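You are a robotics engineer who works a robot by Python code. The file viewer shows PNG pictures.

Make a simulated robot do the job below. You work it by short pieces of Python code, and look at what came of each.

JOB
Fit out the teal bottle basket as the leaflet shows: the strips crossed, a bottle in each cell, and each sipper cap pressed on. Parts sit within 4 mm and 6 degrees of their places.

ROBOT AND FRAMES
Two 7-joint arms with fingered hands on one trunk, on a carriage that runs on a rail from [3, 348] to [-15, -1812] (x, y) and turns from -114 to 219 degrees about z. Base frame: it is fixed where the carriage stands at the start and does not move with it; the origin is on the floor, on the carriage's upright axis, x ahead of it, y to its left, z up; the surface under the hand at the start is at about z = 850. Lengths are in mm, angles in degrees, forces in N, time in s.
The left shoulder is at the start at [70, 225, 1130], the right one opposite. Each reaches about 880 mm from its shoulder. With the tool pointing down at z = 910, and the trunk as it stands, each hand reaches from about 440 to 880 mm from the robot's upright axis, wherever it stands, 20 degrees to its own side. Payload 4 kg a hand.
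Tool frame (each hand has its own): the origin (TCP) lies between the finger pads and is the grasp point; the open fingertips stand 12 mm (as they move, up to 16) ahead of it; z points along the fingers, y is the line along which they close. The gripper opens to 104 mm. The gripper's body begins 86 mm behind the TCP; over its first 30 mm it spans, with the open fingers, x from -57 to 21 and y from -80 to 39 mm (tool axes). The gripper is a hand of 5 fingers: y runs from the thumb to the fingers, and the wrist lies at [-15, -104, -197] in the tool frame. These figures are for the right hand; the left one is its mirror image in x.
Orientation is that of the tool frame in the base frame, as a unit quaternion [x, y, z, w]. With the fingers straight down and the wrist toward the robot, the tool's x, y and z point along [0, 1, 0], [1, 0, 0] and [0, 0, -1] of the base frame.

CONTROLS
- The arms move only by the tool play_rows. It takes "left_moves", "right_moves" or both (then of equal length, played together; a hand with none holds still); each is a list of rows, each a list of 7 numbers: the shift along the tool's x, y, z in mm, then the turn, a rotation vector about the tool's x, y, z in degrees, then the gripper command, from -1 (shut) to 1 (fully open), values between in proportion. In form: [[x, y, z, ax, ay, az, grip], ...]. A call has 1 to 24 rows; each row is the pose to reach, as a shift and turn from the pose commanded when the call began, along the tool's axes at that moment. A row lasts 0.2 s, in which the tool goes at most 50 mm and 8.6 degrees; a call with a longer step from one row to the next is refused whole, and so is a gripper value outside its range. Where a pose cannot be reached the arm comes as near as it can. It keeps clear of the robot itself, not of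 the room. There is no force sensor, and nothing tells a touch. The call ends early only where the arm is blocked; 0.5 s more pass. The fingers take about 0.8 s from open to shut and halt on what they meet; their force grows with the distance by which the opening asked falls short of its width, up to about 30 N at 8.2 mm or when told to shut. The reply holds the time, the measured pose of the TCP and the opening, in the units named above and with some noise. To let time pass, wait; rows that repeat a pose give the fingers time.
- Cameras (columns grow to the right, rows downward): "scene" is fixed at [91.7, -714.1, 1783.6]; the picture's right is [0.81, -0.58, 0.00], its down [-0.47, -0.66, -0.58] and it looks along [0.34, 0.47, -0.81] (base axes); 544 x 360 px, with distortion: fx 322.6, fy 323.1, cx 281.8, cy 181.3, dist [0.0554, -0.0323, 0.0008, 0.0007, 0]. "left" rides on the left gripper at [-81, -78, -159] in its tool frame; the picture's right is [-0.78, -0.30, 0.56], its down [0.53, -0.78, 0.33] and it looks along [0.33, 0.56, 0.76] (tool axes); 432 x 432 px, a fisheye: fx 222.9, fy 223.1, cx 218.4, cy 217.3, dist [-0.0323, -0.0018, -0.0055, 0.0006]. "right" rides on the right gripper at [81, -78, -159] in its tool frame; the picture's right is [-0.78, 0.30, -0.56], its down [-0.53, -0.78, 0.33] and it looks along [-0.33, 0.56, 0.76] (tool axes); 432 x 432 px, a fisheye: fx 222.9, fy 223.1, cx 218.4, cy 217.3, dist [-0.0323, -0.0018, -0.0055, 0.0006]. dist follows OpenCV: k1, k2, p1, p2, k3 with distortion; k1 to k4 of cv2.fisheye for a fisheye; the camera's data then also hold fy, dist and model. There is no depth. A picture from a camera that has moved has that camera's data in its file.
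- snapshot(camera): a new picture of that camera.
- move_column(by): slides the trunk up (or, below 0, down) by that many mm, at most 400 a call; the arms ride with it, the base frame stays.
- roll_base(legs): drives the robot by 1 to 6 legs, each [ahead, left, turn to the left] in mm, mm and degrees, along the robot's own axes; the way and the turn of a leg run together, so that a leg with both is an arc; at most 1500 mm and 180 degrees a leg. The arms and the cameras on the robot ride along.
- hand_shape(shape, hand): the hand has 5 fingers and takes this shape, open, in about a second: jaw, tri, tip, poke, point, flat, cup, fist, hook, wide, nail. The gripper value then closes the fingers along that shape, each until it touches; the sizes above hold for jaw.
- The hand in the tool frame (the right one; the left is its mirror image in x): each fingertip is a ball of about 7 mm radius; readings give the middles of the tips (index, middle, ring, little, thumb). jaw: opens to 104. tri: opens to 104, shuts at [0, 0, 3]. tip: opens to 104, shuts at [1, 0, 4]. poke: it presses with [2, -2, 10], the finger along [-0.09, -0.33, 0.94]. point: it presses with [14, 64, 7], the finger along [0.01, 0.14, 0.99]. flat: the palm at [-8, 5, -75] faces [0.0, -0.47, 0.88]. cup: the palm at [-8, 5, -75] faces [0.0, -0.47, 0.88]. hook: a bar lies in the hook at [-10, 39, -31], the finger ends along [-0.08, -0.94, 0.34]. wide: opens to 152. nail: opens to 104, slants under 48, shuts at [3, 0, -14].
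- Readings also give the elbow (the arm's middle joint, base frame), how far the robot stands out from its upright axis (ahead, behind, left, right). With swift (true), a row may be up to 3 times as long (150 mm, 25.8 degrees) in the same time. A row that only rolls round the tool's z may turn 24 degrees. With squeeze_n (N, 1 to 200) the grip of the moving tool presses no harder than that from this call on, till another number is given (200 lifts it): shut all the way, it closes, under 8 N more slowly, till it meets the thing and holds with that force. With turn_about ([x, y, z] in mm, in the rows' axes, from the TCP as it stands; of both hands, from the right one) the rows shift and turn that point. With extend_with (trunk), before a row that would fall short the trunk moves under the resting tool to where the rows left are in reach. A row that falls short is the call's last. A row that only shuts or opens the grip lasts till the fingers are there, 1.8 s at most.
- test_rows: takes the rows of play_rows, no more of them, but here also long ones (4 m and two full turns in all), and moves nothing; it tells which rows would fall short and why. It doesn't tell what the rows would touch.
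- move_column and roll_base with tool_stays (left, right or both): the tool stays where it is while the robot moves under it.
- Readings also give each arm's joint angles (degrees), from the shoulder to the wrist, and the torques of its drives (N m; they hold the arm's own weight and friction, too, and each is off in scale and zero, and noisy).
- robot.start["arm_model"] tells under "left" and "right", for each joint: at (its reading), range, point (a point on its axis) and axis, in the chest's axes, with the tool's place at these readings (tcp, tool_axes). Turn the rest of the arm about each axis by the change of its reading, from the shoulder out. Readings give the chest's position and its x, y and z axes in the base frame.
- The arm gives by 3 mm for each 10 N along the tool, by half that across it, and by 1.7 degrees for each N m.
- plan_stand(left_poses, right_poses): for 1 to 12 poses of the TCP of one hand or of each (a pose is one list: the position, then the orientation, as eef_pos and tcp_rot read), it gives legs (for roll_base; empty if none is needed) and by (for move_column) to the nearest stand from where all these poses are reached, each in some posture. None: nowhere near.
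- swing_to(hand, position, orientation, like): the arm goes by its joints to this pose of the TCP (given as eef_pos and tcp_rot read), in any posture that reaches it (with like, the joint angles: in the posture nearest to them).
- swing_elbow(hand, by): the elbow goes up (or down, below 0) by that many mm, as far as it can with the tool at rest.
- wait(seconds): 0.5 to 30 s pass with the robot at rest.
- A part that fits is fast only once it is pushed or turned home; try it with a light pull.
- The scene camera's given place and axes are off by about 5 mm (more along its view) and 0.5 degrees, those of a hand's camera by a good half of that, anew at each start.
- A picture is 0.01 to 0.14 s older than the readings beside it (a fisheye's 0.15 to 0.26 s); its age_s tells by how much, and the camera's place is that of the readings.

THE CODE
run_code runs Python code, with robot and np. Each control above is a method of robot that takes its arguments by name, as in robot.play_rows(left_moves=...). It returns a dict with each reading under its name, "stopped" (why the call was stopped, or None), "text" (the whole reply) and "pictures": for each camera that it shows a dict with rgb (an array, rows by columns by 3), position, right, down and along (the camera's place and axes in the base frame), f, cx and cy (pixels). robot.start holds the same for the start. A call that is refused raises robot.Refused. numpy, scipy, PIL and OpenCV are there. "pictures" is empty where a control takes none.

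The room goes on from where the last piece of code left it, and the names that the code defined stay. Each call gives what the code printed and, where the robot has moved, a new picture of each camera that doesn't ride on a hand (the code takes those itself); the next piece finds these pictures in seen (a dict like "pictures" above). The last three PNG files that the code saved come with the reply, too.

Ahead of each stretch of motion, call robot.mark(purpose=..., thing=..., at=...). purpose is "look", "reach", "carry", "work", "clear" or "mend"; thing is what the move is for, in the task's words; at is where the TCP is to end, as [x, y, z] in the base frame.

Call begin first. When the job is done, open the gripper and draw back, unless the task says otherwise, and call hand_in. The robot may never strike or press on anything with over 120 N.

Request:
begin()

```text
The code runs in /workdir/runs/start0.
clock: 0.0
left_eef_pos: [536.8, 112.1, 1131.4]
left_tcp_rot: [0.706, 0.708, 0.0, 0.0]
left_finger_gap: 103.6
left_shape: jaw
left_fingertips: [[-6.1, 57.4, 2.7], [10.8, 59.8, 3.9], [27.9, 60.8, 0.3], [43.3, 56.5, -18.4], [-0.7, -58.6, 1.8]]
left_joint angles: [97.6, 33.9, -63.3, 107.1, 69.0, -105.1, 64.8]
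left_joint torques: [18.23, 0.54, 5.82, -1.48, -0.52, 0.4, 0.15]
left_elbow: [356.2, 399.0, 1180.9]
right_eef_pos: [439.1, -390.9, 1141.6]
right_tcp_rot: [0.707, 0.707, -0.001, 0.0]
right_finger_gap: 103.7
right_shape: jaw
right_fingertips: [[6.5, 58.2, 3.5], [-10.7, 59.3, 3.8], [-27.4, 58.6, 0.5], [-42.6, 57.4, -18.8], [1.1, -59.3, 1.6]]
right_joint angles: [64.9, 73.8, -17.3, 116.4, -98.0, 106.5, -148.5]
right_joint torques: [6.01, 6.59, 4.47, -0.86, -0.4, -0.51, 0.03]
right_elbow: [168.9, -548.3, 1107.9]
trunk travel left (down, up): [-625.0, 315.0]
robot x, y, heading: [0.3, -2.2, -0.1]
stands out: [613.0, 228.0, 569.0, 2033.0]
chest position: [0.3, 0.8, 1129.5]
chest axes: [[1.0, 0.0, 0.0], [0.0, 1.0, 0.0], [0.0, 0.0, 1.0]]
at 0 s; pictures: scene
```

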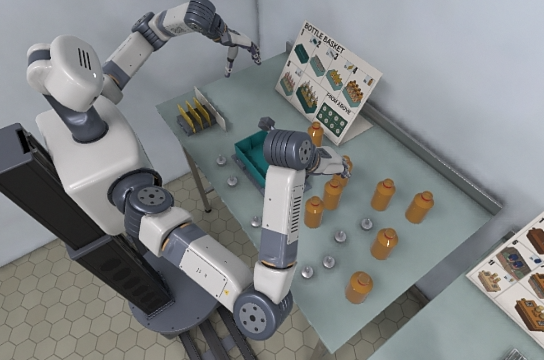

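```python
from PIL import Image
import cv2, os
print(os.getcwd())
print(robot.start.keys())
def save(p,name,s=2):
    im=Image.fromarray(p['rgb']); im=im.resize((im.width*s,im.height*s),Image.LANCZOS); im.save(name)
P={}
for c in ['scene','left','right']:
    r=robot.snapshot(camera=c); p=r['pictures'][c]; P[c]=p
    print({k:v for k,v in p.items() if k!='rgb'})
    save(p,c+'.png',3 if c=='scene' else 2)
print(robot.start['arm_model'])
```

```text
/workdir/runs/start0
dict_keys(['stopped', 'text', 'clock', 'left_eef_pos', 'left_tcp_rot', 'left_finger_gap', 'left_shape', 'left_fingertips', 'left_joint angles', 'left_joint torques', 'left_elbow', 'right_eef_pos', 'right_tcp_rot', 'right_finger_gap', 'right_shape', 'right_fingertips', 'right_joint angles', 'right_joint torques', 'right_elbow', 'trunk travel left (down, up)', 'robot x, y, heading', 'stands out', 'chest position', 'chest axes', 'pictures', 'arm_model'])
{'position': array([  91.7, -714.1, 1783.6]), 'right': array([ 0.8121, -0.5835,  0.    ]), 'down': array([-0.4749, -0.6609, -0.5811]), 'along': array([ 0.3391,  0.4719, -0.8139]), 'f': 322.6, 'cx': 281.8, 'cy': 181.3, 'fy': 323.1, 'dist': array([ 0.0554, -0.0323,  0.0008,  0.0007,  0.    ]), 'model': 'radial', 'age_s': 0.084}
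{'position': array([ 457.9,   30.9, 1290. ]), 'right': array([-0.2942, -0.7763, -0.5575]), 'down': array([-0.7778,  0.5335, -0.3323]), 'along': array([ 0.5553,  0.3359, -0.7608]), 'f': 222.9, 'cx': 218.4, 'cy': 217.3, 'fy': 223.1, 'dist': array([-0.0323, -0.0018, -0.0055,  0.0006]), 'model': 'fisheye', 'age_s': 0.215}
{'position': array([ 359.3, -310.7, 1301.1]), 'right': array([ 0.2956, -0.7764,  0.5566]), 'down': array([-0.7764, -0.5347, -0.3336]), 'along': array([ 0.5567, -0.3335, -0.7608]), 'f': 222.9, 'cx': 218.4, 'cy': 217.3, 'fy': 223.1, 'dist': array([-0.0323, -0.0018, -0.0055,  0.0006]), 'model': 'fisheye', 'age_s': 0.199}
{'left': {'at': [97.61, 33.92, -63.34, 107.11, 69.02, -105.06, 64.78], 'range': [[-66.0, 170.0], [-23.0, 147.0], [-147.0, 147.0], [2.0, 144.0], [-164.0, 164.0], [-115.0, 115.0], [-172.0, 172.0]], 'point': [[70.0, 155.0, 0.0], [70.0, 225.0, 0.0], [153.9, 281.9, 11.2], [358.3, 399.9, 47.6], [394.4, 316.8, 99.4], [432.2, 126.8, 198.6], [465.2, 126.8, 154.6]], 'axis': [[0.0, -1.0, 0.0], [-0.1325, 0.0, 0.9912], [-0.8225, -0.558, -0.1099], [0.3665, -0.3723, -0.8527], [-0.1736, 0.873, -0.4558], [-0.7222, -0.4275, -0.5437], [-0.6014, -0.0001, 0.7989]], 'slides': [False, False, False, False, False, False, False], 'tcp': [536.5, 111.8, 1.3], 'tool_axes': [[-0.0013, 1.0, -0.0008], [1.0, 0.0013, -0.0005], [-0.0005, -0.0008, -1.0]]}, 'right': {'at': [64.92, 73.81, -17.26, 116.44, -98.01, 106.54, -148.45], 'range': [[-66.0, 170.0], [-23.0, 147.0], [-147.0, 147.0], [2.0, 144.0], [-164.0, 164.0], [-115.0, 115.0], [-172.0, 172.0]], 'point': [[70.0, -155.0, 0.0], [70.0, -225.0, 0.0], [95.7, -323.0, -12.1], [169.1, -549.9, -25.3], [228.8, -515.0, 52.8], [333.4, -405.8, 209.3], [366.5, -405.8, 165.4]], 'axis': [[0.0, -1.0, 0.0], [-0.4238, 0.0, -0.9057], [0.2525,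 -0.9603, -0.1182], [-0.7049, -0.2662, 0.6574], [0.481, 0.5016, 0.719], [-0.4179, 0.8521, -0.3149], [0.6018, 0.0, -0.7987]], 'slides': [False, False, False, False, False, False, False], 'tcp': [437.9, -390.8, 12.0], 'tool_axes': [[-0.0001, 1.0, -0.0001], [1.0, 0.0001, 0.0], [0.0, -0.0001, -1.0]]}}
at 0 s; pictures: scene.png, left.png, right.png
```

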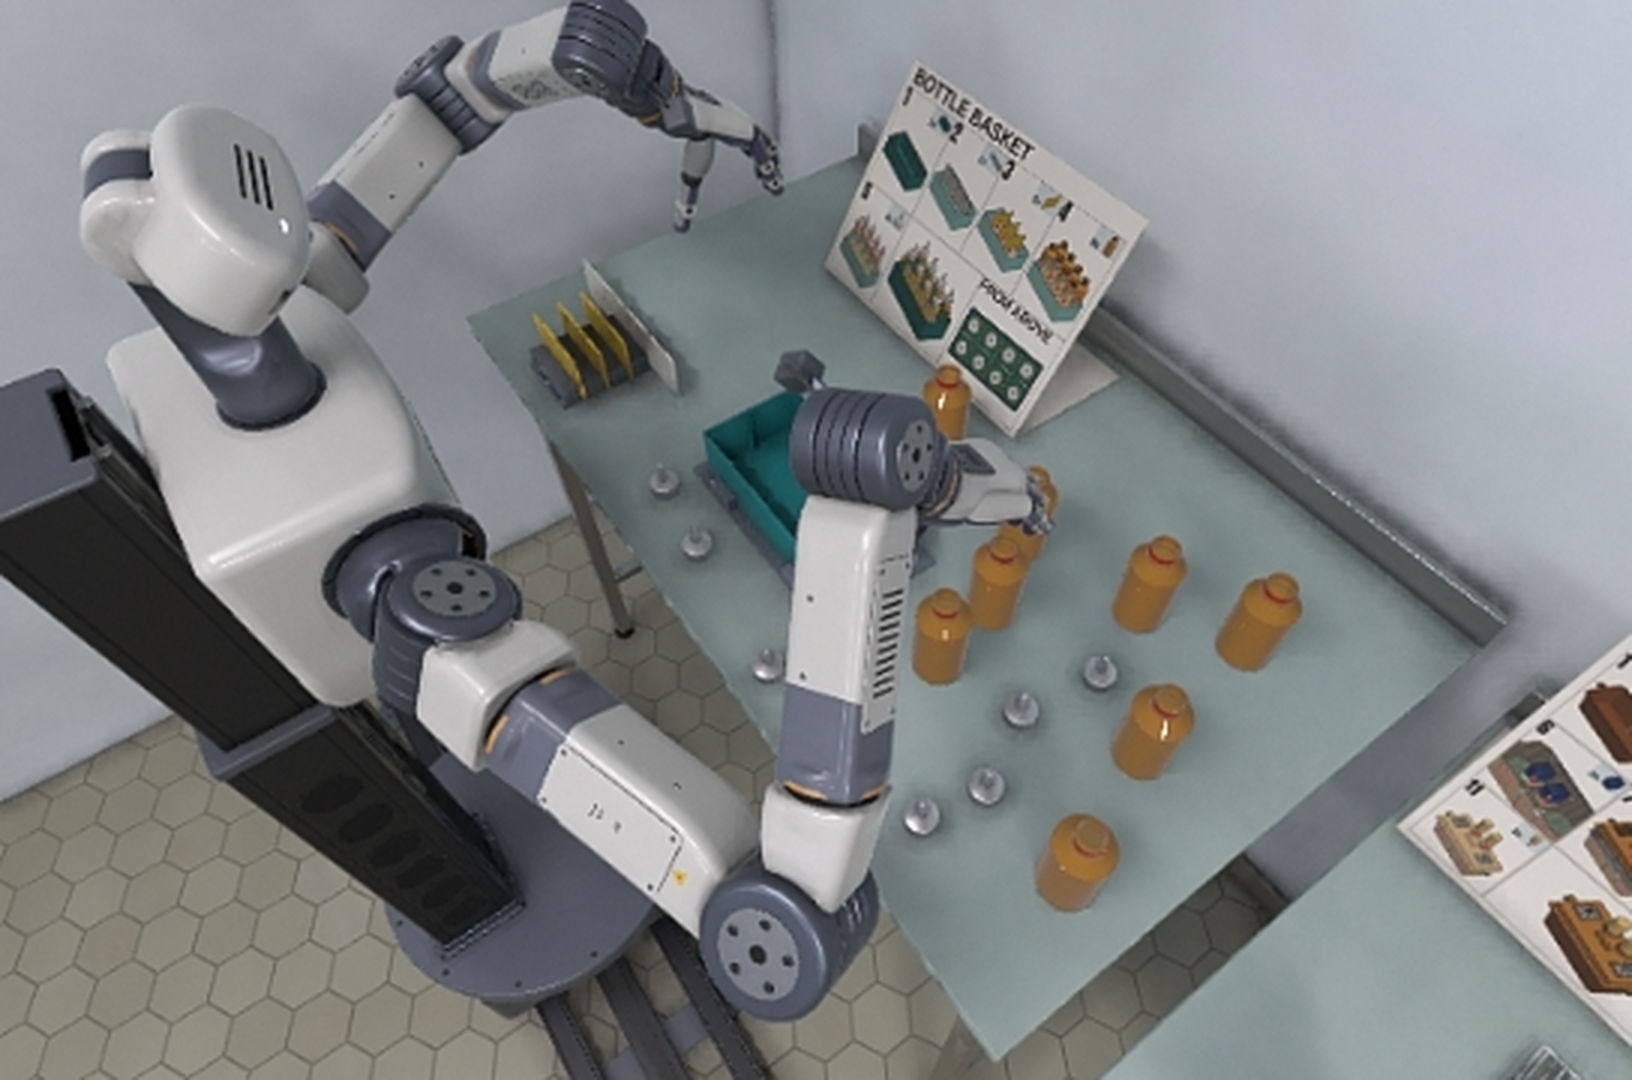

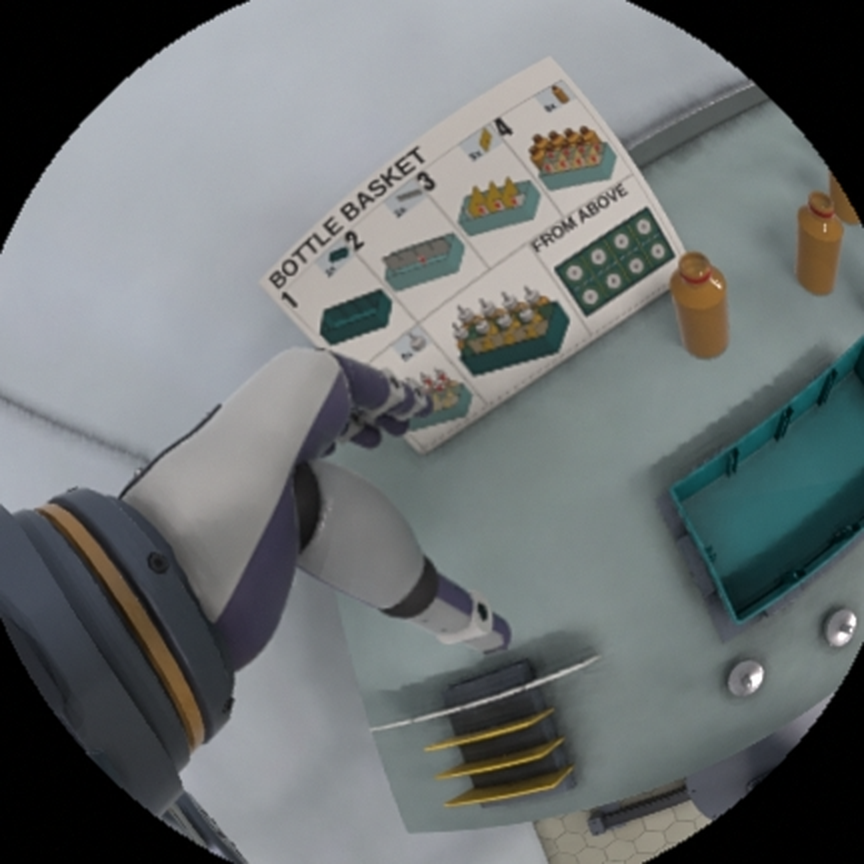

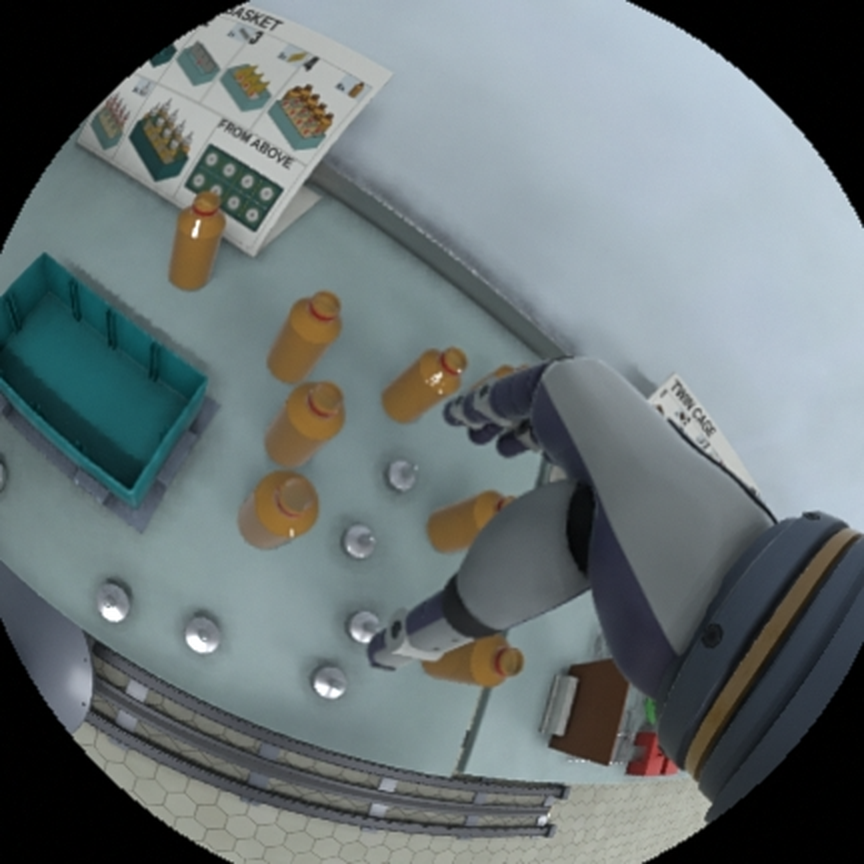

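```python
from scipy.spatial.transform import Rotation as Rot
from PIL import ImageDraw
np.set_printoptions(precision=1,suppress=True,linewidth=200)
def Rc(p):
    M=np.array([p['right'],p['down'],p['along']],float)
    U,S,Vt=np.linalg.svd(M); return U@Vt
def proj(p,X):
    X=np.atleast_2d(np.asarray(X,float)); C=(X-p['position'])@Rc(p).T
    d=p['dist']
    if p['model']=='fisheye':
        r=np.hypot(C[:,0],C[:,1]); th=np.arctan2(r,C[:,2])
        td=th*(1+d[0]*th**2+d[1]*th**4+d[2]*th**6+d[3]*th**8)
        s=td/np.maximum(r,1e-9); x=C[:,0]*s;y=C[:,1]*s
    else:
        a=C[:,0]/C[:,2];b=C[:,1]/C[:,2];r2=a*a+b*b
        k=1+d[0]*r2+d[1]*r2**2+d[4]*r2**3
        x=a*k+2*d[2]*a*b+d[3]*(r2+2*a*a); y=b*k+d[2]*(r2+2*b*b)+2*d[3]*a*b
    return np.c_[p['f']*x+p['cx'],p['fy']*y+p['cy']]
def ray(p,uv):
    uv=np.atleast_2d(np.asarray(uv,float)); x=(uv[:,0]-p['cx'])/p['f']; y=(uv[:,1]-p['cy'])/p['fy']; d=p['dist']
    if p['model']=='fisheye':
        td=np.hypot(x,y); th=td.copy()
        for _ in range(20):
            f=th*(1+d[0]*th**2+d[1]*th**4+d[2]*th**6+d[3]*th**8)-td
            th=th-f/(1+3*d[0]*th**2+5*d[1]*th**4+7*d[2]*th**6+9*d[3]*th**8)
        s=np.sin(th)/np.maximum(td,1e-9); C=np.c_[x*s,y*s,np.cos(th)]
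    else:
        a=x.copy();b=y.copy()
        for _ in range(30):
            r2=a*a+b*b;k=1+d[0]*r2+d[1]*r2**2+d[4]*r2**3
            a,b=(x-2*d[2]*a*b-d[3]*(r2+2*a*a))/k,(y-d[2]*(r2+2*b*b)-2*d[3]*a*b)/k
        C=np.c_[a,b,np.ones_like(a)];C/=np.linalg.norm(C,axis=1)[:,None]
    return C@Rc(p)
def onz(p,uv,z):
    D=ray(p,uv); t=(z-p['position'][2])/D[:,2]; return (p['position']+D*t[:,None]).squeeze()
def tri(obs):
    A=np.zeros((3,3));b=np.zeros(3);L=[]
    for p,uv in obs:
        d=ray(p,uv)[0];M=np.eye(3)-np.outer(d,d);A+=M;b+=M@p['position'];L.append((M,p['position']))
    X=np.linalg.solve(A,b); return X,[round(float(np.linalg.norm(M@(X-o))),1) for M,o in L]
def crop(p,u0,v0,u1,v1,s,name=None,pts=None,grid=10,gain=1.0,lines=None):
    a=p['rgb'] if isinstance(p,dict) else p
    if gain!=1.0: a=(255*(a/255.)**(1/gain)).astype(np.uint8)
    im=Image.fromarray(a).crop((u0,v0,u1,v1)).resize(((u1-u0)*s,(v1-v0)*s),Image.BICUBIC)
    d=ImageDraw.Draw(im)
    f=lambda u,v:((u-u0+.5)*s,(v-v0+.5)*s)
    if grid:
        for u in range(-(-u0//grid)*grid,u1,grid):
            x=f(u,0)[0]; d.line([x,0,x,6],fill='red'); d.text((x+2,6),str(u),fill='red')
        for v in range(-(-v0//grid)*grid,v1,grid):
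            y=f(0,v)[1]; d.line([0,y,6,y],fill='red'); d.text((8,y-5),str(v),fill='red')
        for u in range(-(-u0//grid)*grid,u1,grid):
            for v in range(-(-v0//grid)*grid,v1,grid):
                x,y=f(u,v); d.point([x,y],fill='red'); d.point([x+1,y],fill='white')
    if pts is not None:
        for u,v in pts:
            x,y=f(u,v); d.ellipse([x-2,y-2,x+2,y+2],outline='magenta')
    if lines is not None:
        for L in lines:
            d.line([f(u,v) for u,v in L],fill='magenta',width=1)
    if name: im.save(name)
    return im
def virt(p,target,fov=30,n=900,up=(0,0,1)):
    # virtual pinhole view from the same centre
    a=np.asarray(target,float)-p['position'];a/=np.linalg.norm(a)
    r=np.cross(a,up);r/=np.linalg.norm(r);dn=np.cross(a,r)
    f=n/2/np.tan(np.radians(fov/2))
    u,v=np.meshgrid(np.arange(n),np.arange(n))
    D=a+((u.ravel()-n/2)/f)[:,None]*r+((v.ravel()-n/2)/f)[:,None]*dn
    m=proj(p,p['position']+D*100).astype(np.float32).reshape(n,n,2)
    rgb=cv2.remap(p['rgb'],m[...,0],m[...,1],cv2.INTER_CUBIC)
    return dict(rgb=rgb,position=p['position'],right=r,down=dn,along=a,f=f,fy=f,cx=n/2,cy=n/2,dist=np.zeros(5),model='radial')
def avg(cam,n=8):
    ps=[robot.snapshot(camera=cam)['pictures'][cam] for _ in range(n)]
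    p=dict(ps[-1]); p['rgb']=np.mean([q['rgb'].astype(float) for q in ps],0).round().astype(np.uint8)
    for k in ['position','right','down','along']: p[k]=np.mean([q[k] for q in ps],0)
    return p
S0=avg('scene');L0=avg('left');R0=avg('right')
X=onz(L0,(230,140),950);print(X)
Image.fromarray(virt(L0,X,62,1400)['rgb']).save('a.png')
Image.fromarray(virt(L0,onz(L0,(245,365),880),45,1000)['rgb']).save('b.png')
crop(S0,160,70,250,150,12,'c.png')
```

```text
[874.5  81.6 950. ]
at 0 s; pictures: a.png, b.png, c.png
```

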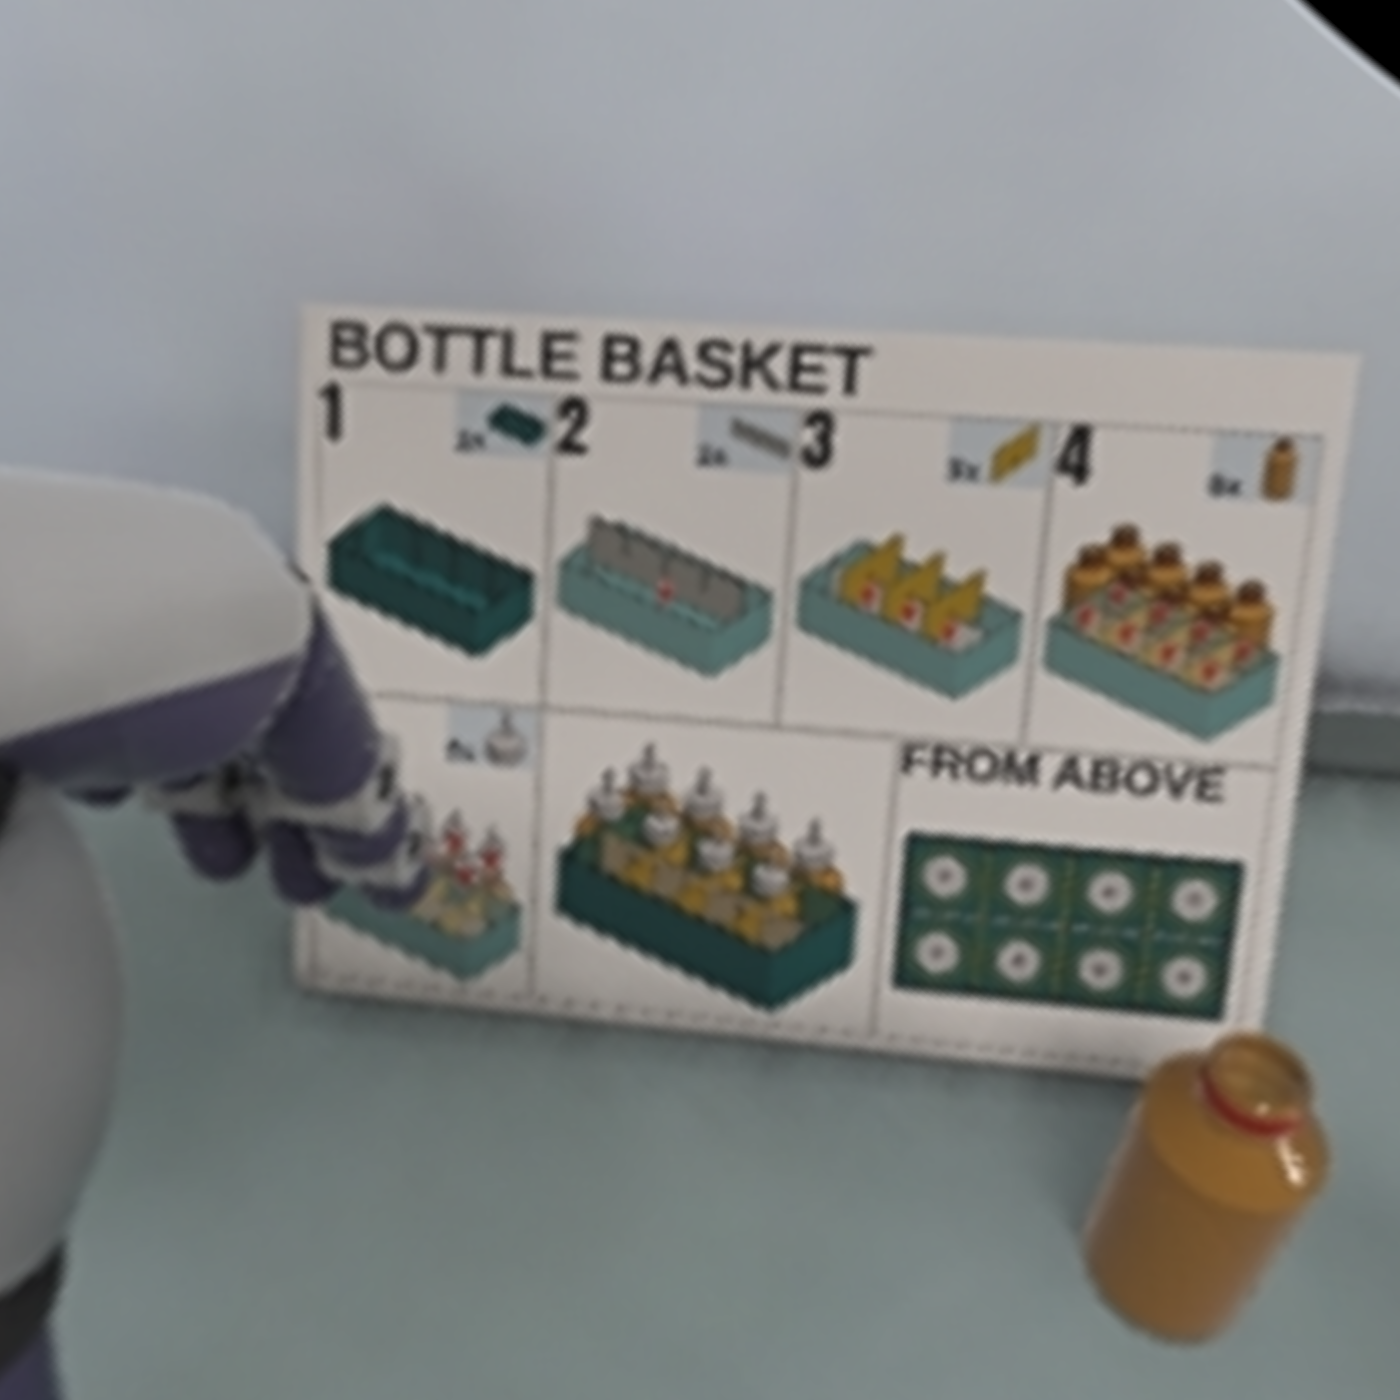

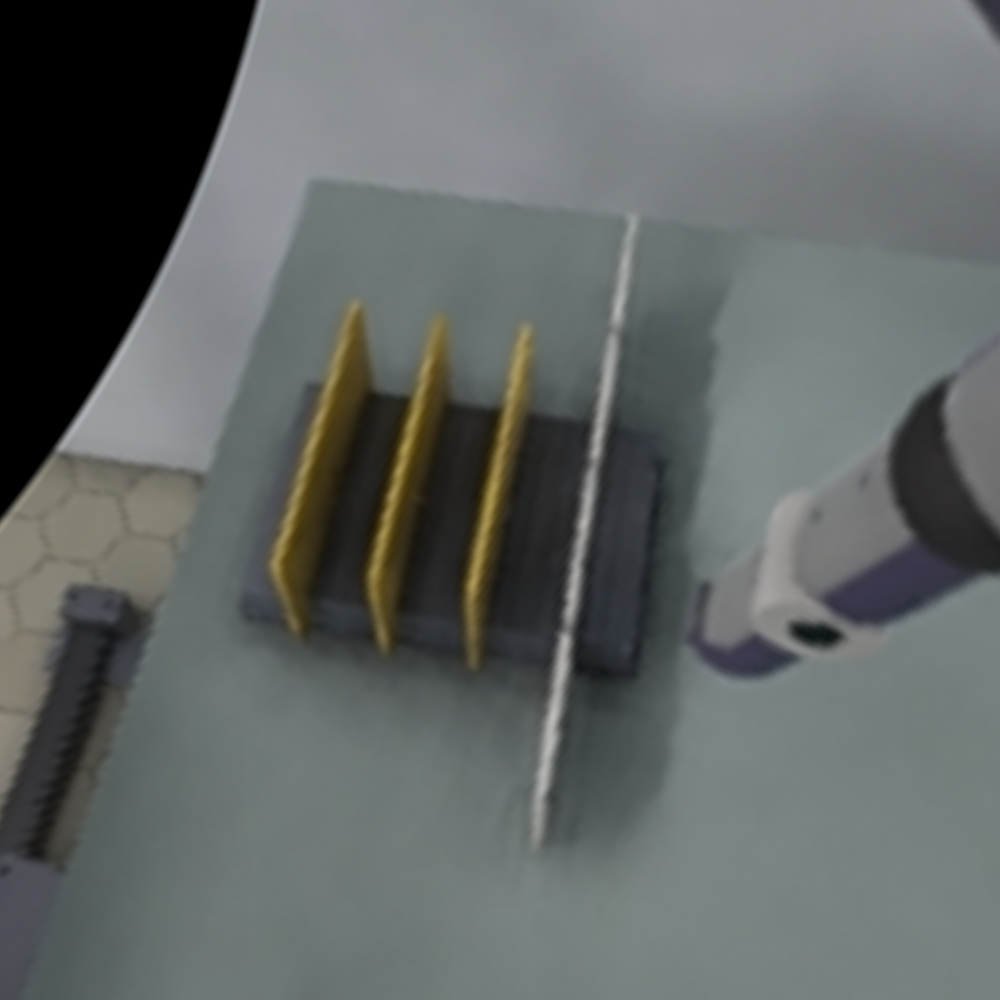

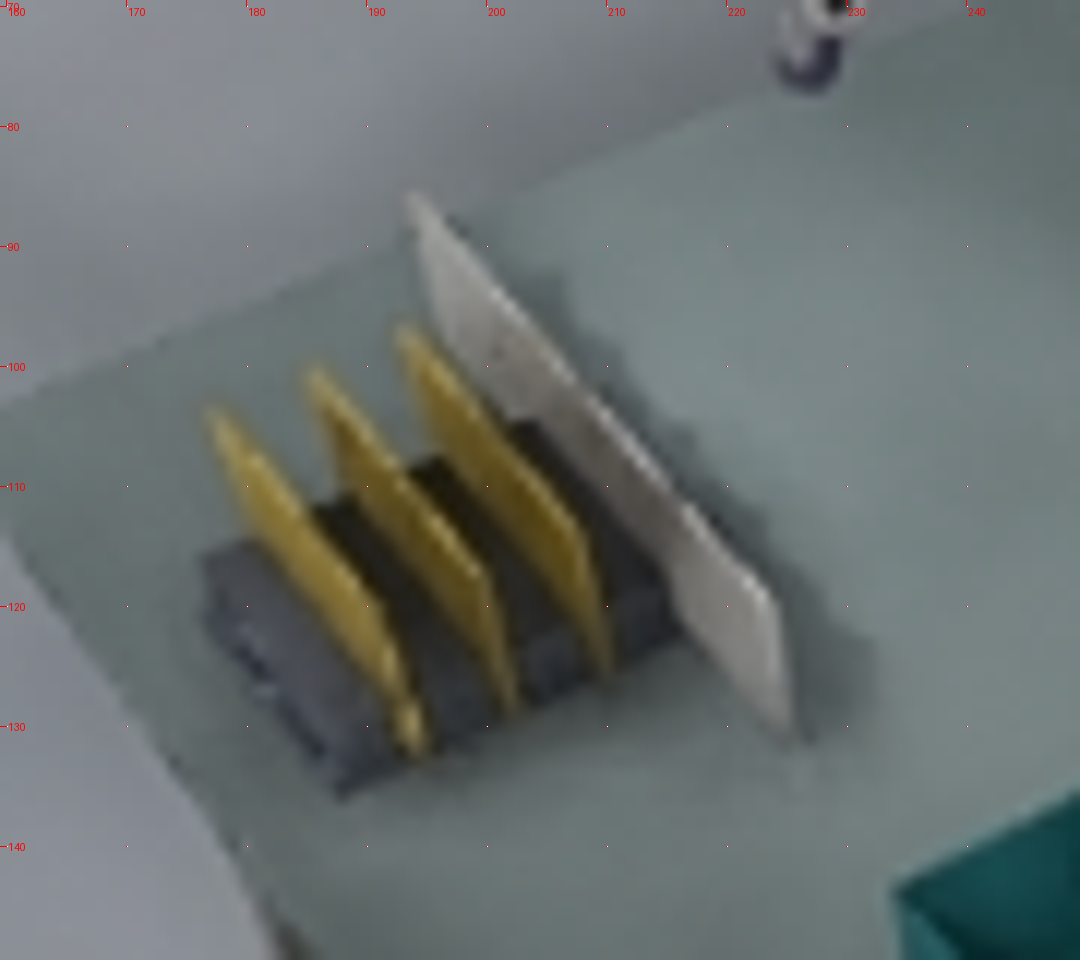

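```python
crop(L0,320,160,432,330,8,'a.png',gain=1.6)
crop(R0,0,115,120,275,8,'b.png',gain=1.6)
crop(L0,175,315,310,415,9,'c.png',gain=1.3)
```

```text
at 0 s; pictures: a.png, b.png, c.png
```

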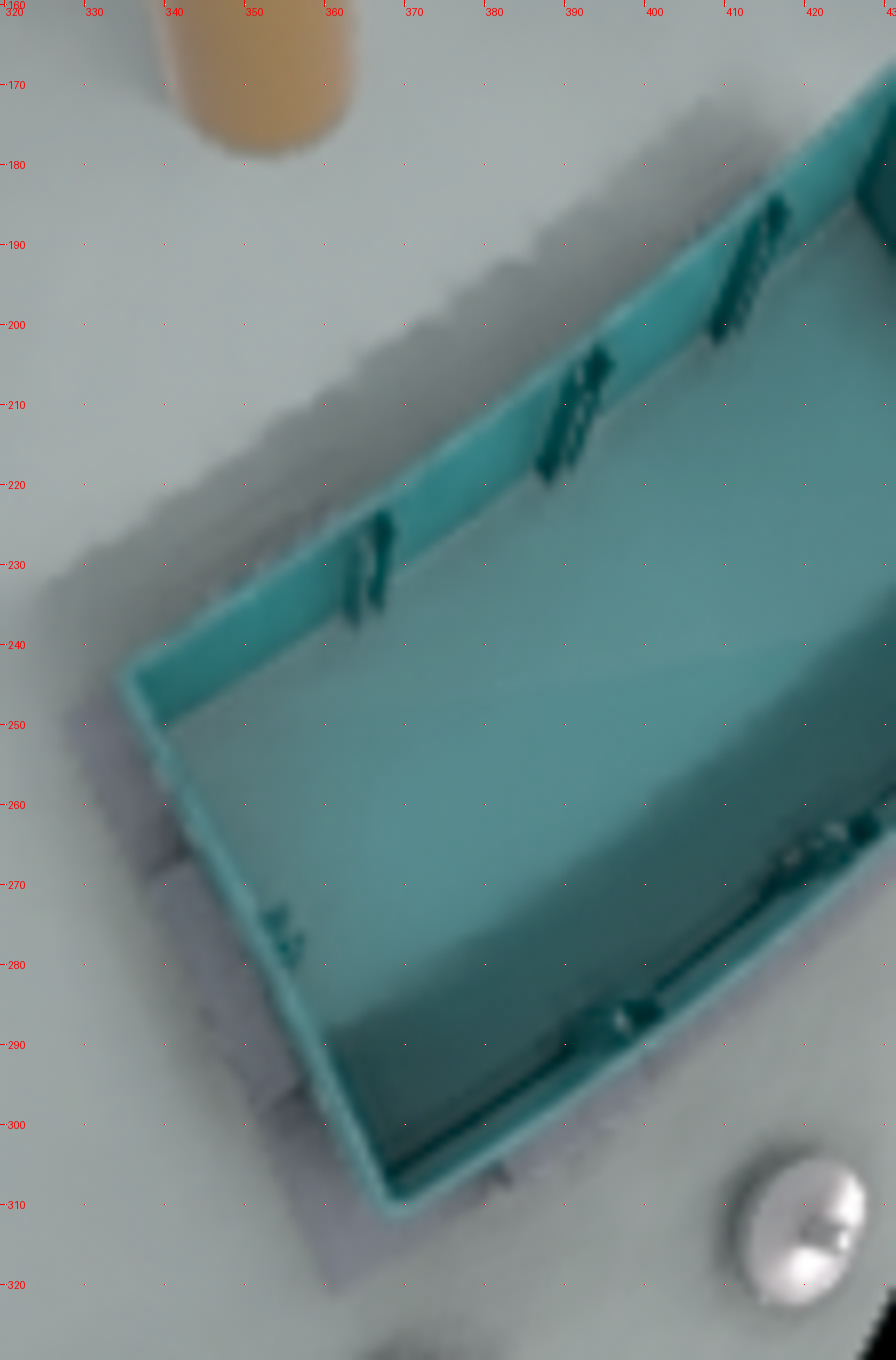

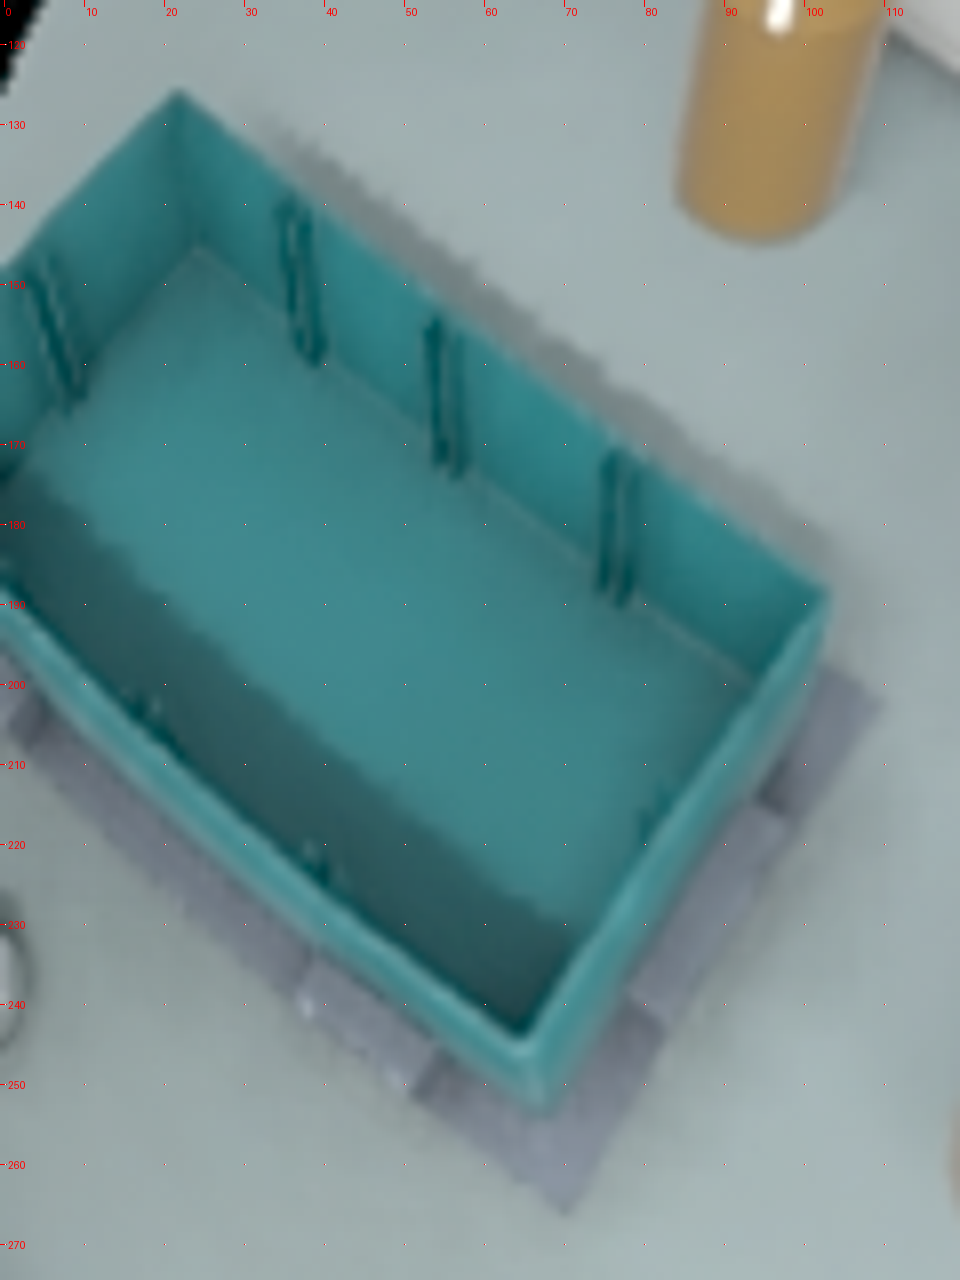

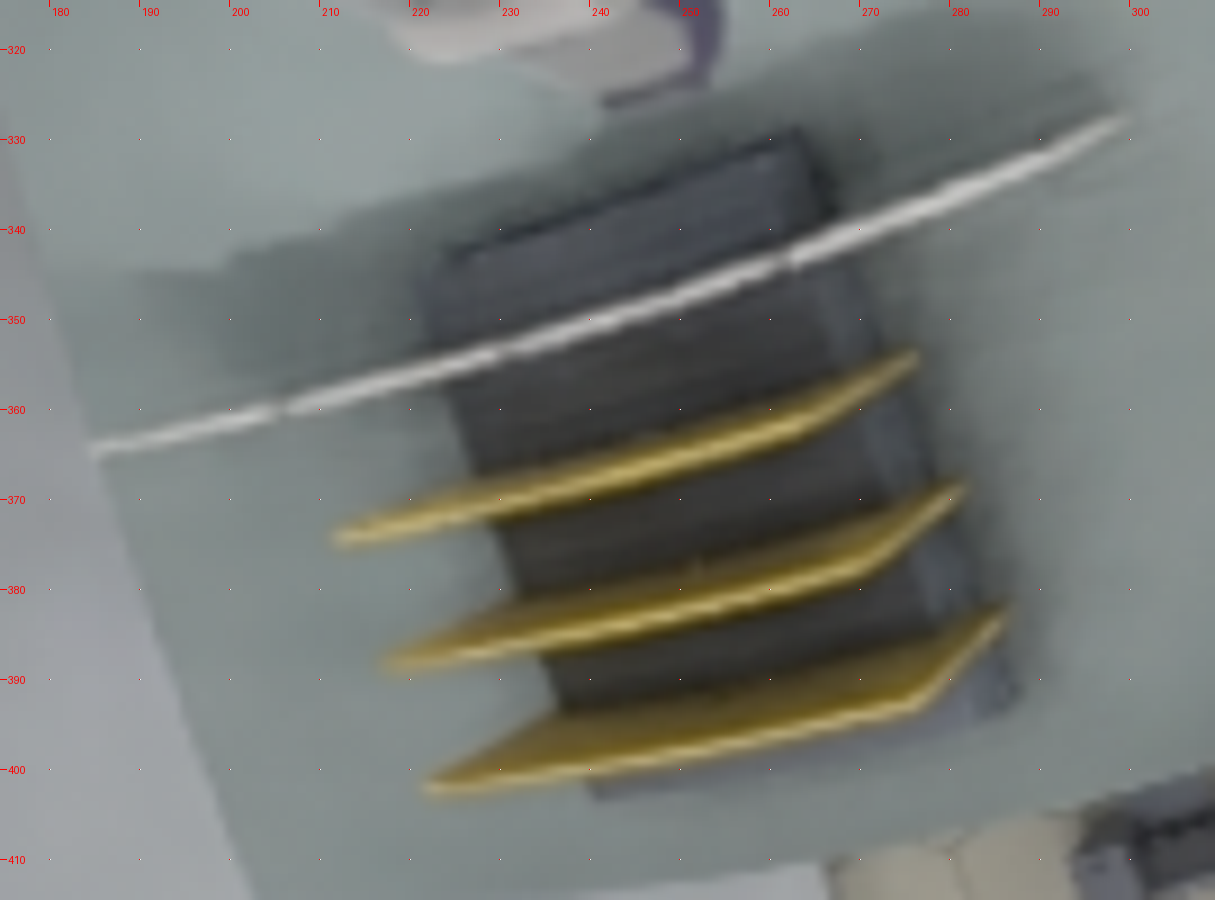

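```python
crop(S0,205,110,365,240,8,'a.png',gain=1.2)
crop(S0,285,165,445,315,8,'b.png',gain=1.2)
crop(R0,40,85,280,360,5,'c.png',gain=1.2,grid=20)
```

```text
at 0 s; pictures: a.png, b.png, c.png
```

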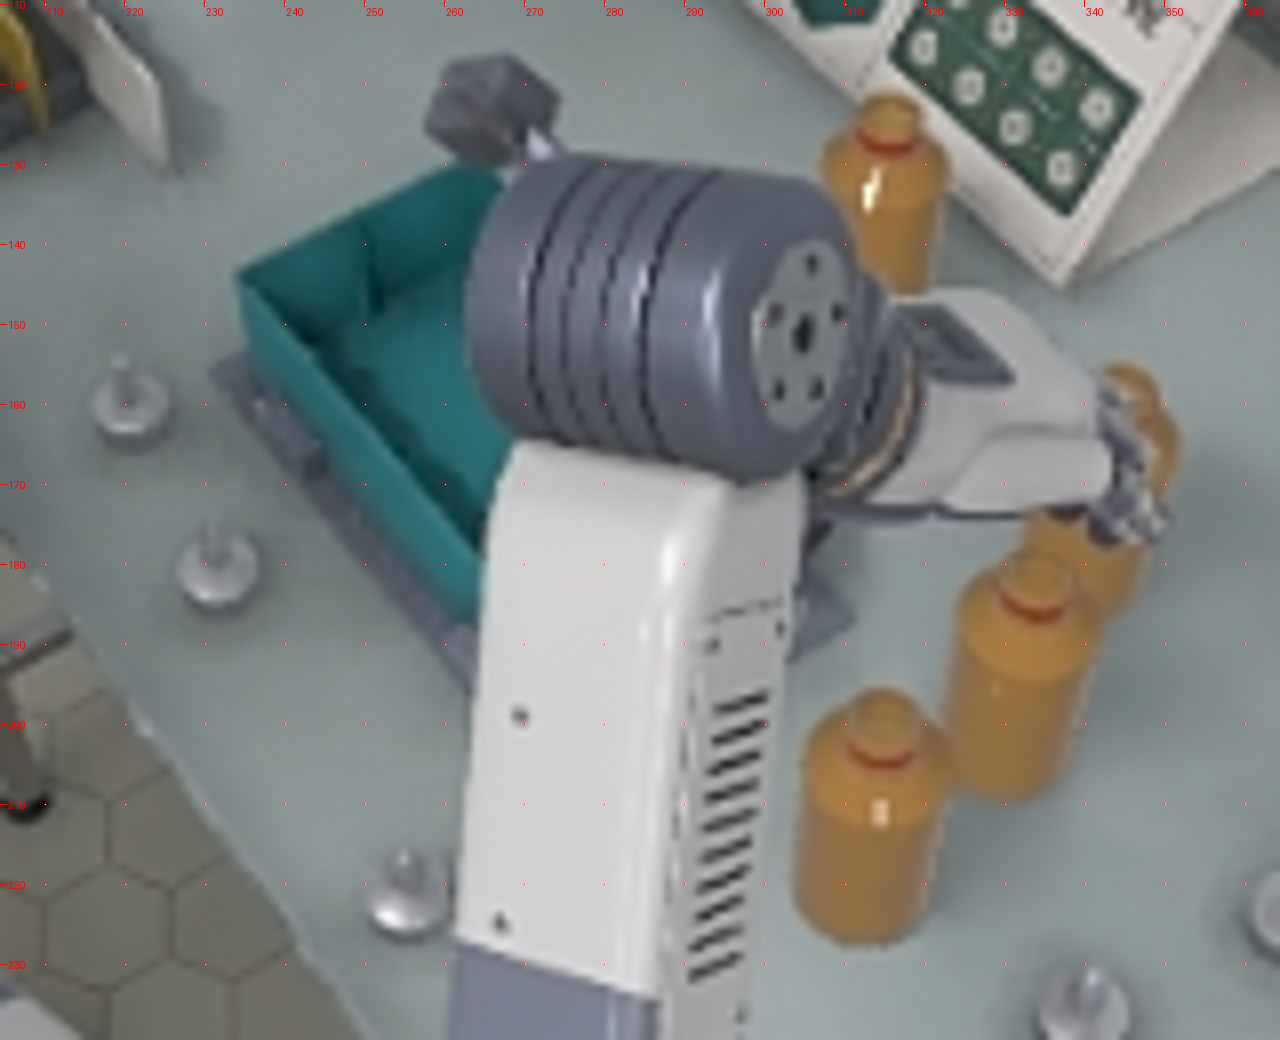

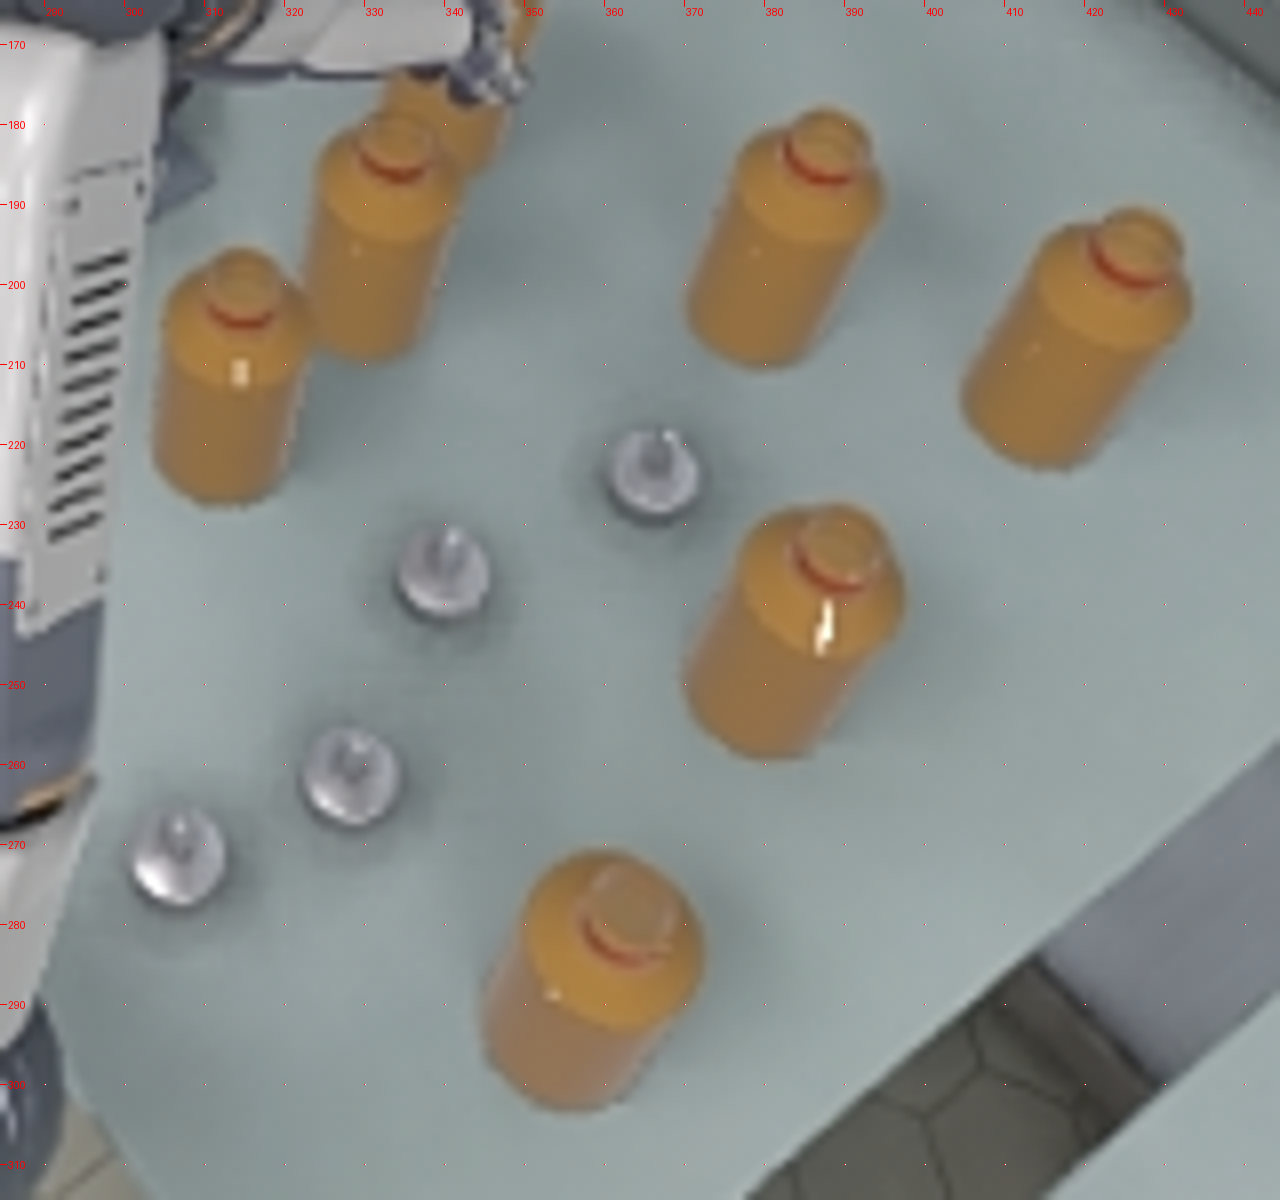

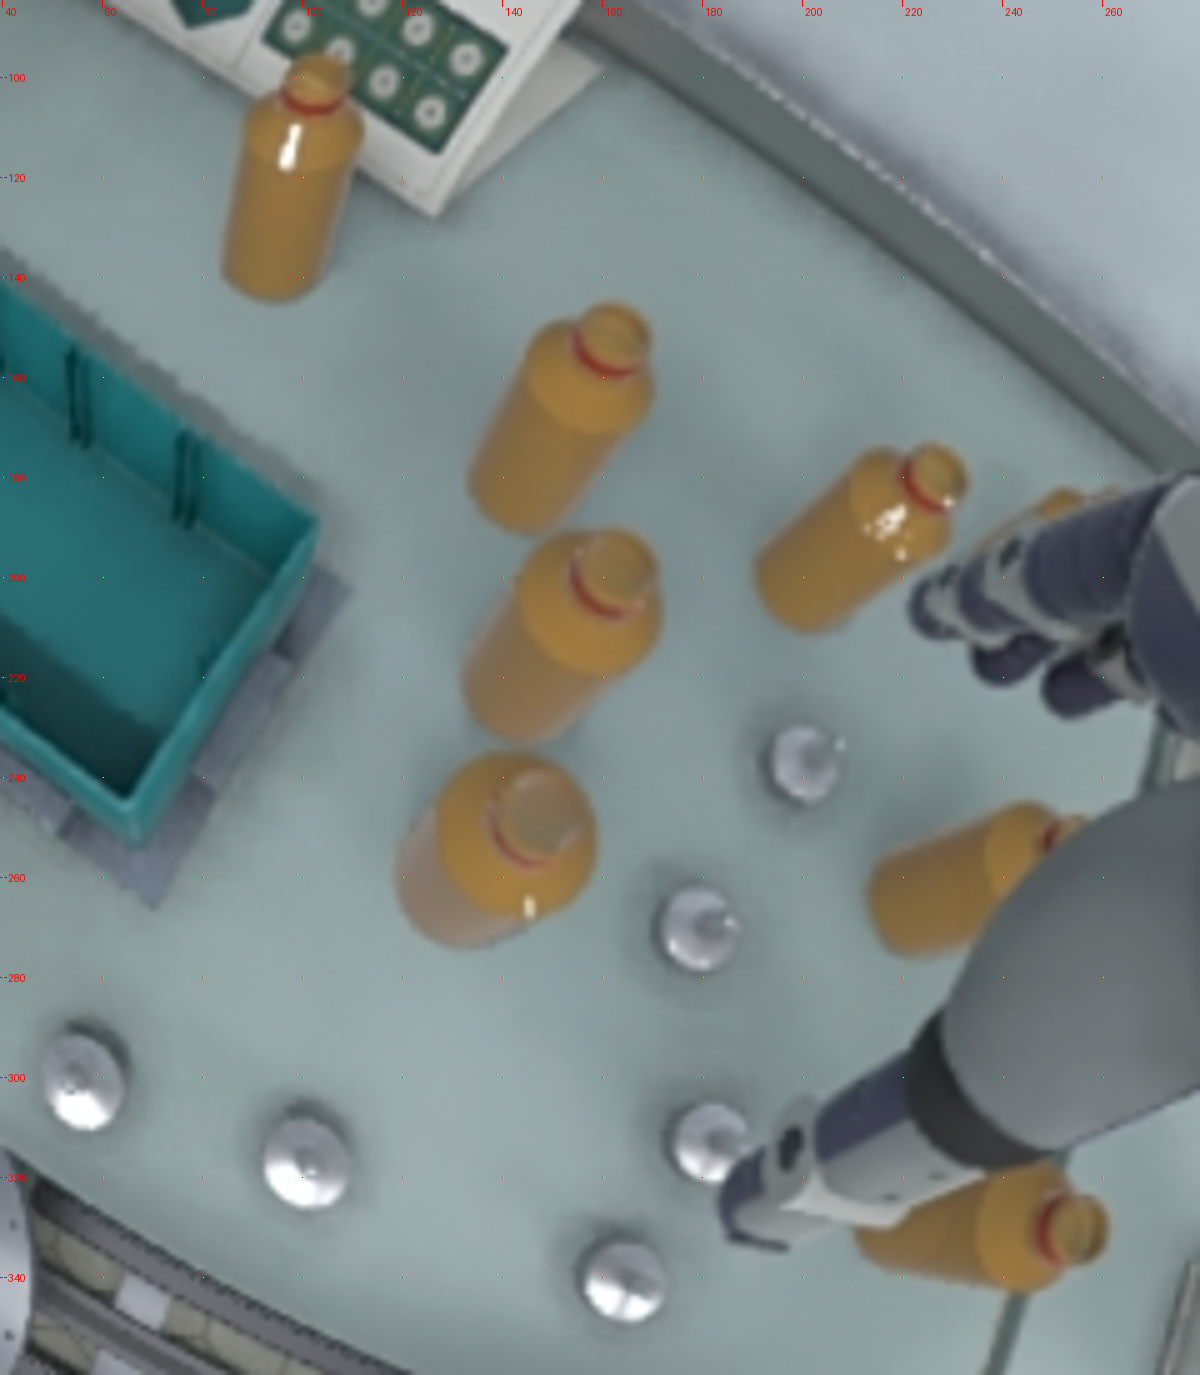

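```python
def T(n,*obs): 
    X,e=tri(obs); print(n,X,e); return X
T('basket far-left',(L0,(334.3,243.6)),(R0,(21.7,125.7)))
T('basket near-left',(L0,(368.8,311.8)),(S0,(234,143.6)))
T('far left in floor',(L0,(339.8,250.2)),(R0,(24,145)))
T('far rib1 top',(L0,(365.5,224.5)),(R0,(36.2,139.8)))
T('far rib2 top',(L0,(393,204)),(R0,(55.3,154.8)))
T('far rib3 top',(L0,(415.8,185)),(R0,(77.5,171.2)))
T('far rib1 bot',(L0,(365,237)),(R0,(38,160)))
T('plate far right',(S0,(311.3,187)),(R0,(109.5,202.5)))
T('plate near left',(S0,(230.3,155.8)),(L0,(361.5,321)))
for uv in [(103.2,188.8),(64.5,245.8)]: print(onz(R0,uv,910))
T('grey top L',(S0,(193.8,85.8)),(L0,(184.2,364.6)))
T('grey top R',(S0,(223.6,119.3)),(L0,(290,332.3)))
T('grey bot R',(S0,(225.3,131)),(L0,(299.5,327.7)))
T('y1 top L',(S0,(193,96.5)),(L0,(211.3,374.4)))
T('y1 top R',(S0,(207.7,113.3)),(L0,(264.5,361)))
T('y1 bot R',(S0,(210,126.2)),(L0,(276.3,354)))
T('y2 top L',(S0,(185.3,100)),(L0,(216.8,388.2)))
T('y2 top R',(S0,(199.8,117.5)),(L0,(270.5,377.3)))
T('y3 top L',(S0,(177,103.2)),(L0,(221.5,402)))
T('y3 top R',(S0,(191.3,121.3)),(L0,(276.3,392.8)))
T('y3 bot R',(S0,(194.5,132.5)),(L0,(286.3,382)))
T('b1 mouth',(S0,(315.6,124)),(R0,(103.3,99.3)),(L0,(347,132.8)))
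T('b2 mouth',(S0,(345,158.5)),(R0,(162.6,151.5)),(L0,(410.5,100.5)))
T('b3 mouth',(S0,(334.2,182.2)),(R0,(163,197.6)))
T('b4 mouth',(S0,(314.9,199.3)),(R0,(147.8,246.8)))
T('b5 mouth',(S0,(388.4,181.8)),(R0,(227.2,179.2)))
T('b8 mouth',(S0,(363.6,277)),(R0,(255.8,330.4)))
T('cap',(S0,(366.3,223.3)),(R0,(200.6,237)))
T('cap',(S0,(339.9,236)),(R0,(179.2,270)))
T('cap',(S0,(306.8,271.7)),(R0,(164.2,340.8)))
T('cap',(S0,(255.3,221.7)),(R0,(56.3,301)))
T('cap',(S0,(220.8,160)),(L0,(372.6,339)))
T('cap',(S0,(231.7,180.5)),(L0,(420,313.3)))
```

```text
basket far-left [546.6  16.7 921.3] [3.1, 3.1]
basket near-left [414.4  18.  920. ] [6.1, 6.1]
far left in floor [543.1  11.5 860.4] [4.6, 4.6]
far rib1 top [543.6 -47.  920.1] [3.1, 3.1]
far rib2 top [ 543.3 -111.9  920. ] [2.7, 2.7]
far rib3 top [ 542.9 -175.9  920.6] [2.2, 2.2]
far rib1 bot [540.2 -47.3 849. ] [3.1, 3.1]
plate far right [ 548.9 -258.1  860.7] [3.4, 3.4]
plate near left [398.1  34.8 847.1] [6.2, 6.2]
[ 546.9 -238.1  910. ]
[ 414.5 -236.4  910. ]
grey top L [450.9 426.4 890.8] [2.2, 2.2]
grey top R [446.6 151.2 915.4] [5.4, 5.4]
grey bot R [444.9 149.5 855.3] [7.0, 7.0]
y1 top L [413.3 348.5 903.3] [4.6, 4.6]
y1 top R [412.7 215.9 913.7] [5.3, 5.3]
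y1 bot R [410.9 219.3 843.1] [6.1, 6.1]
y2 top L [378.2 347.4 903. ] [4.6, 4.6]
y2 top R [377.4 217.4 909.9] [4.3, 4.3]
y3 top L [342.2 347.9 903.9] [4.5, 4.5]
y3 top R [341.5 218.  909.2] [4.3, 4.3]
y3 bot R [341.8 218.8 847.8] [5.6, 5.6]
b1 mouth [ 676.6 -114.2  974.9] [6.3, 3.9, 3.7]
b2 mouth [ 653.7 -291.6  973.2] [4.9, 3.1, 4.7]
b3 mouth [ 558.4 -342.9  979.8] [3.4, 3.4]
b4 mouth [ 469.7 -358.5  981.8] [2.7, 2.7]
b5 mouth [ 688.5 -438.6  981.1] [0.7, 0.7]
b8 mouth [ 422.8 -607.2  980.1] [1.5, 1.5]
cap [ 595.  -473.7  873. ] [1.9, 1.9]
cap [ 500.2 -457.8  869.3] [2.5, 2.5]
cap [ 347.4 -486.1  865. ] [2.1, 2.1]
cap [ 316.9 -259.8  857.7] [3.5, 3.5]
cap [355.1  27.8 858.9] [5.9, 5.9]
cap [341.  -76.4 859.8] [6.7, 6.7]
at 0 s; pictures: none, as the robot has not moved
```

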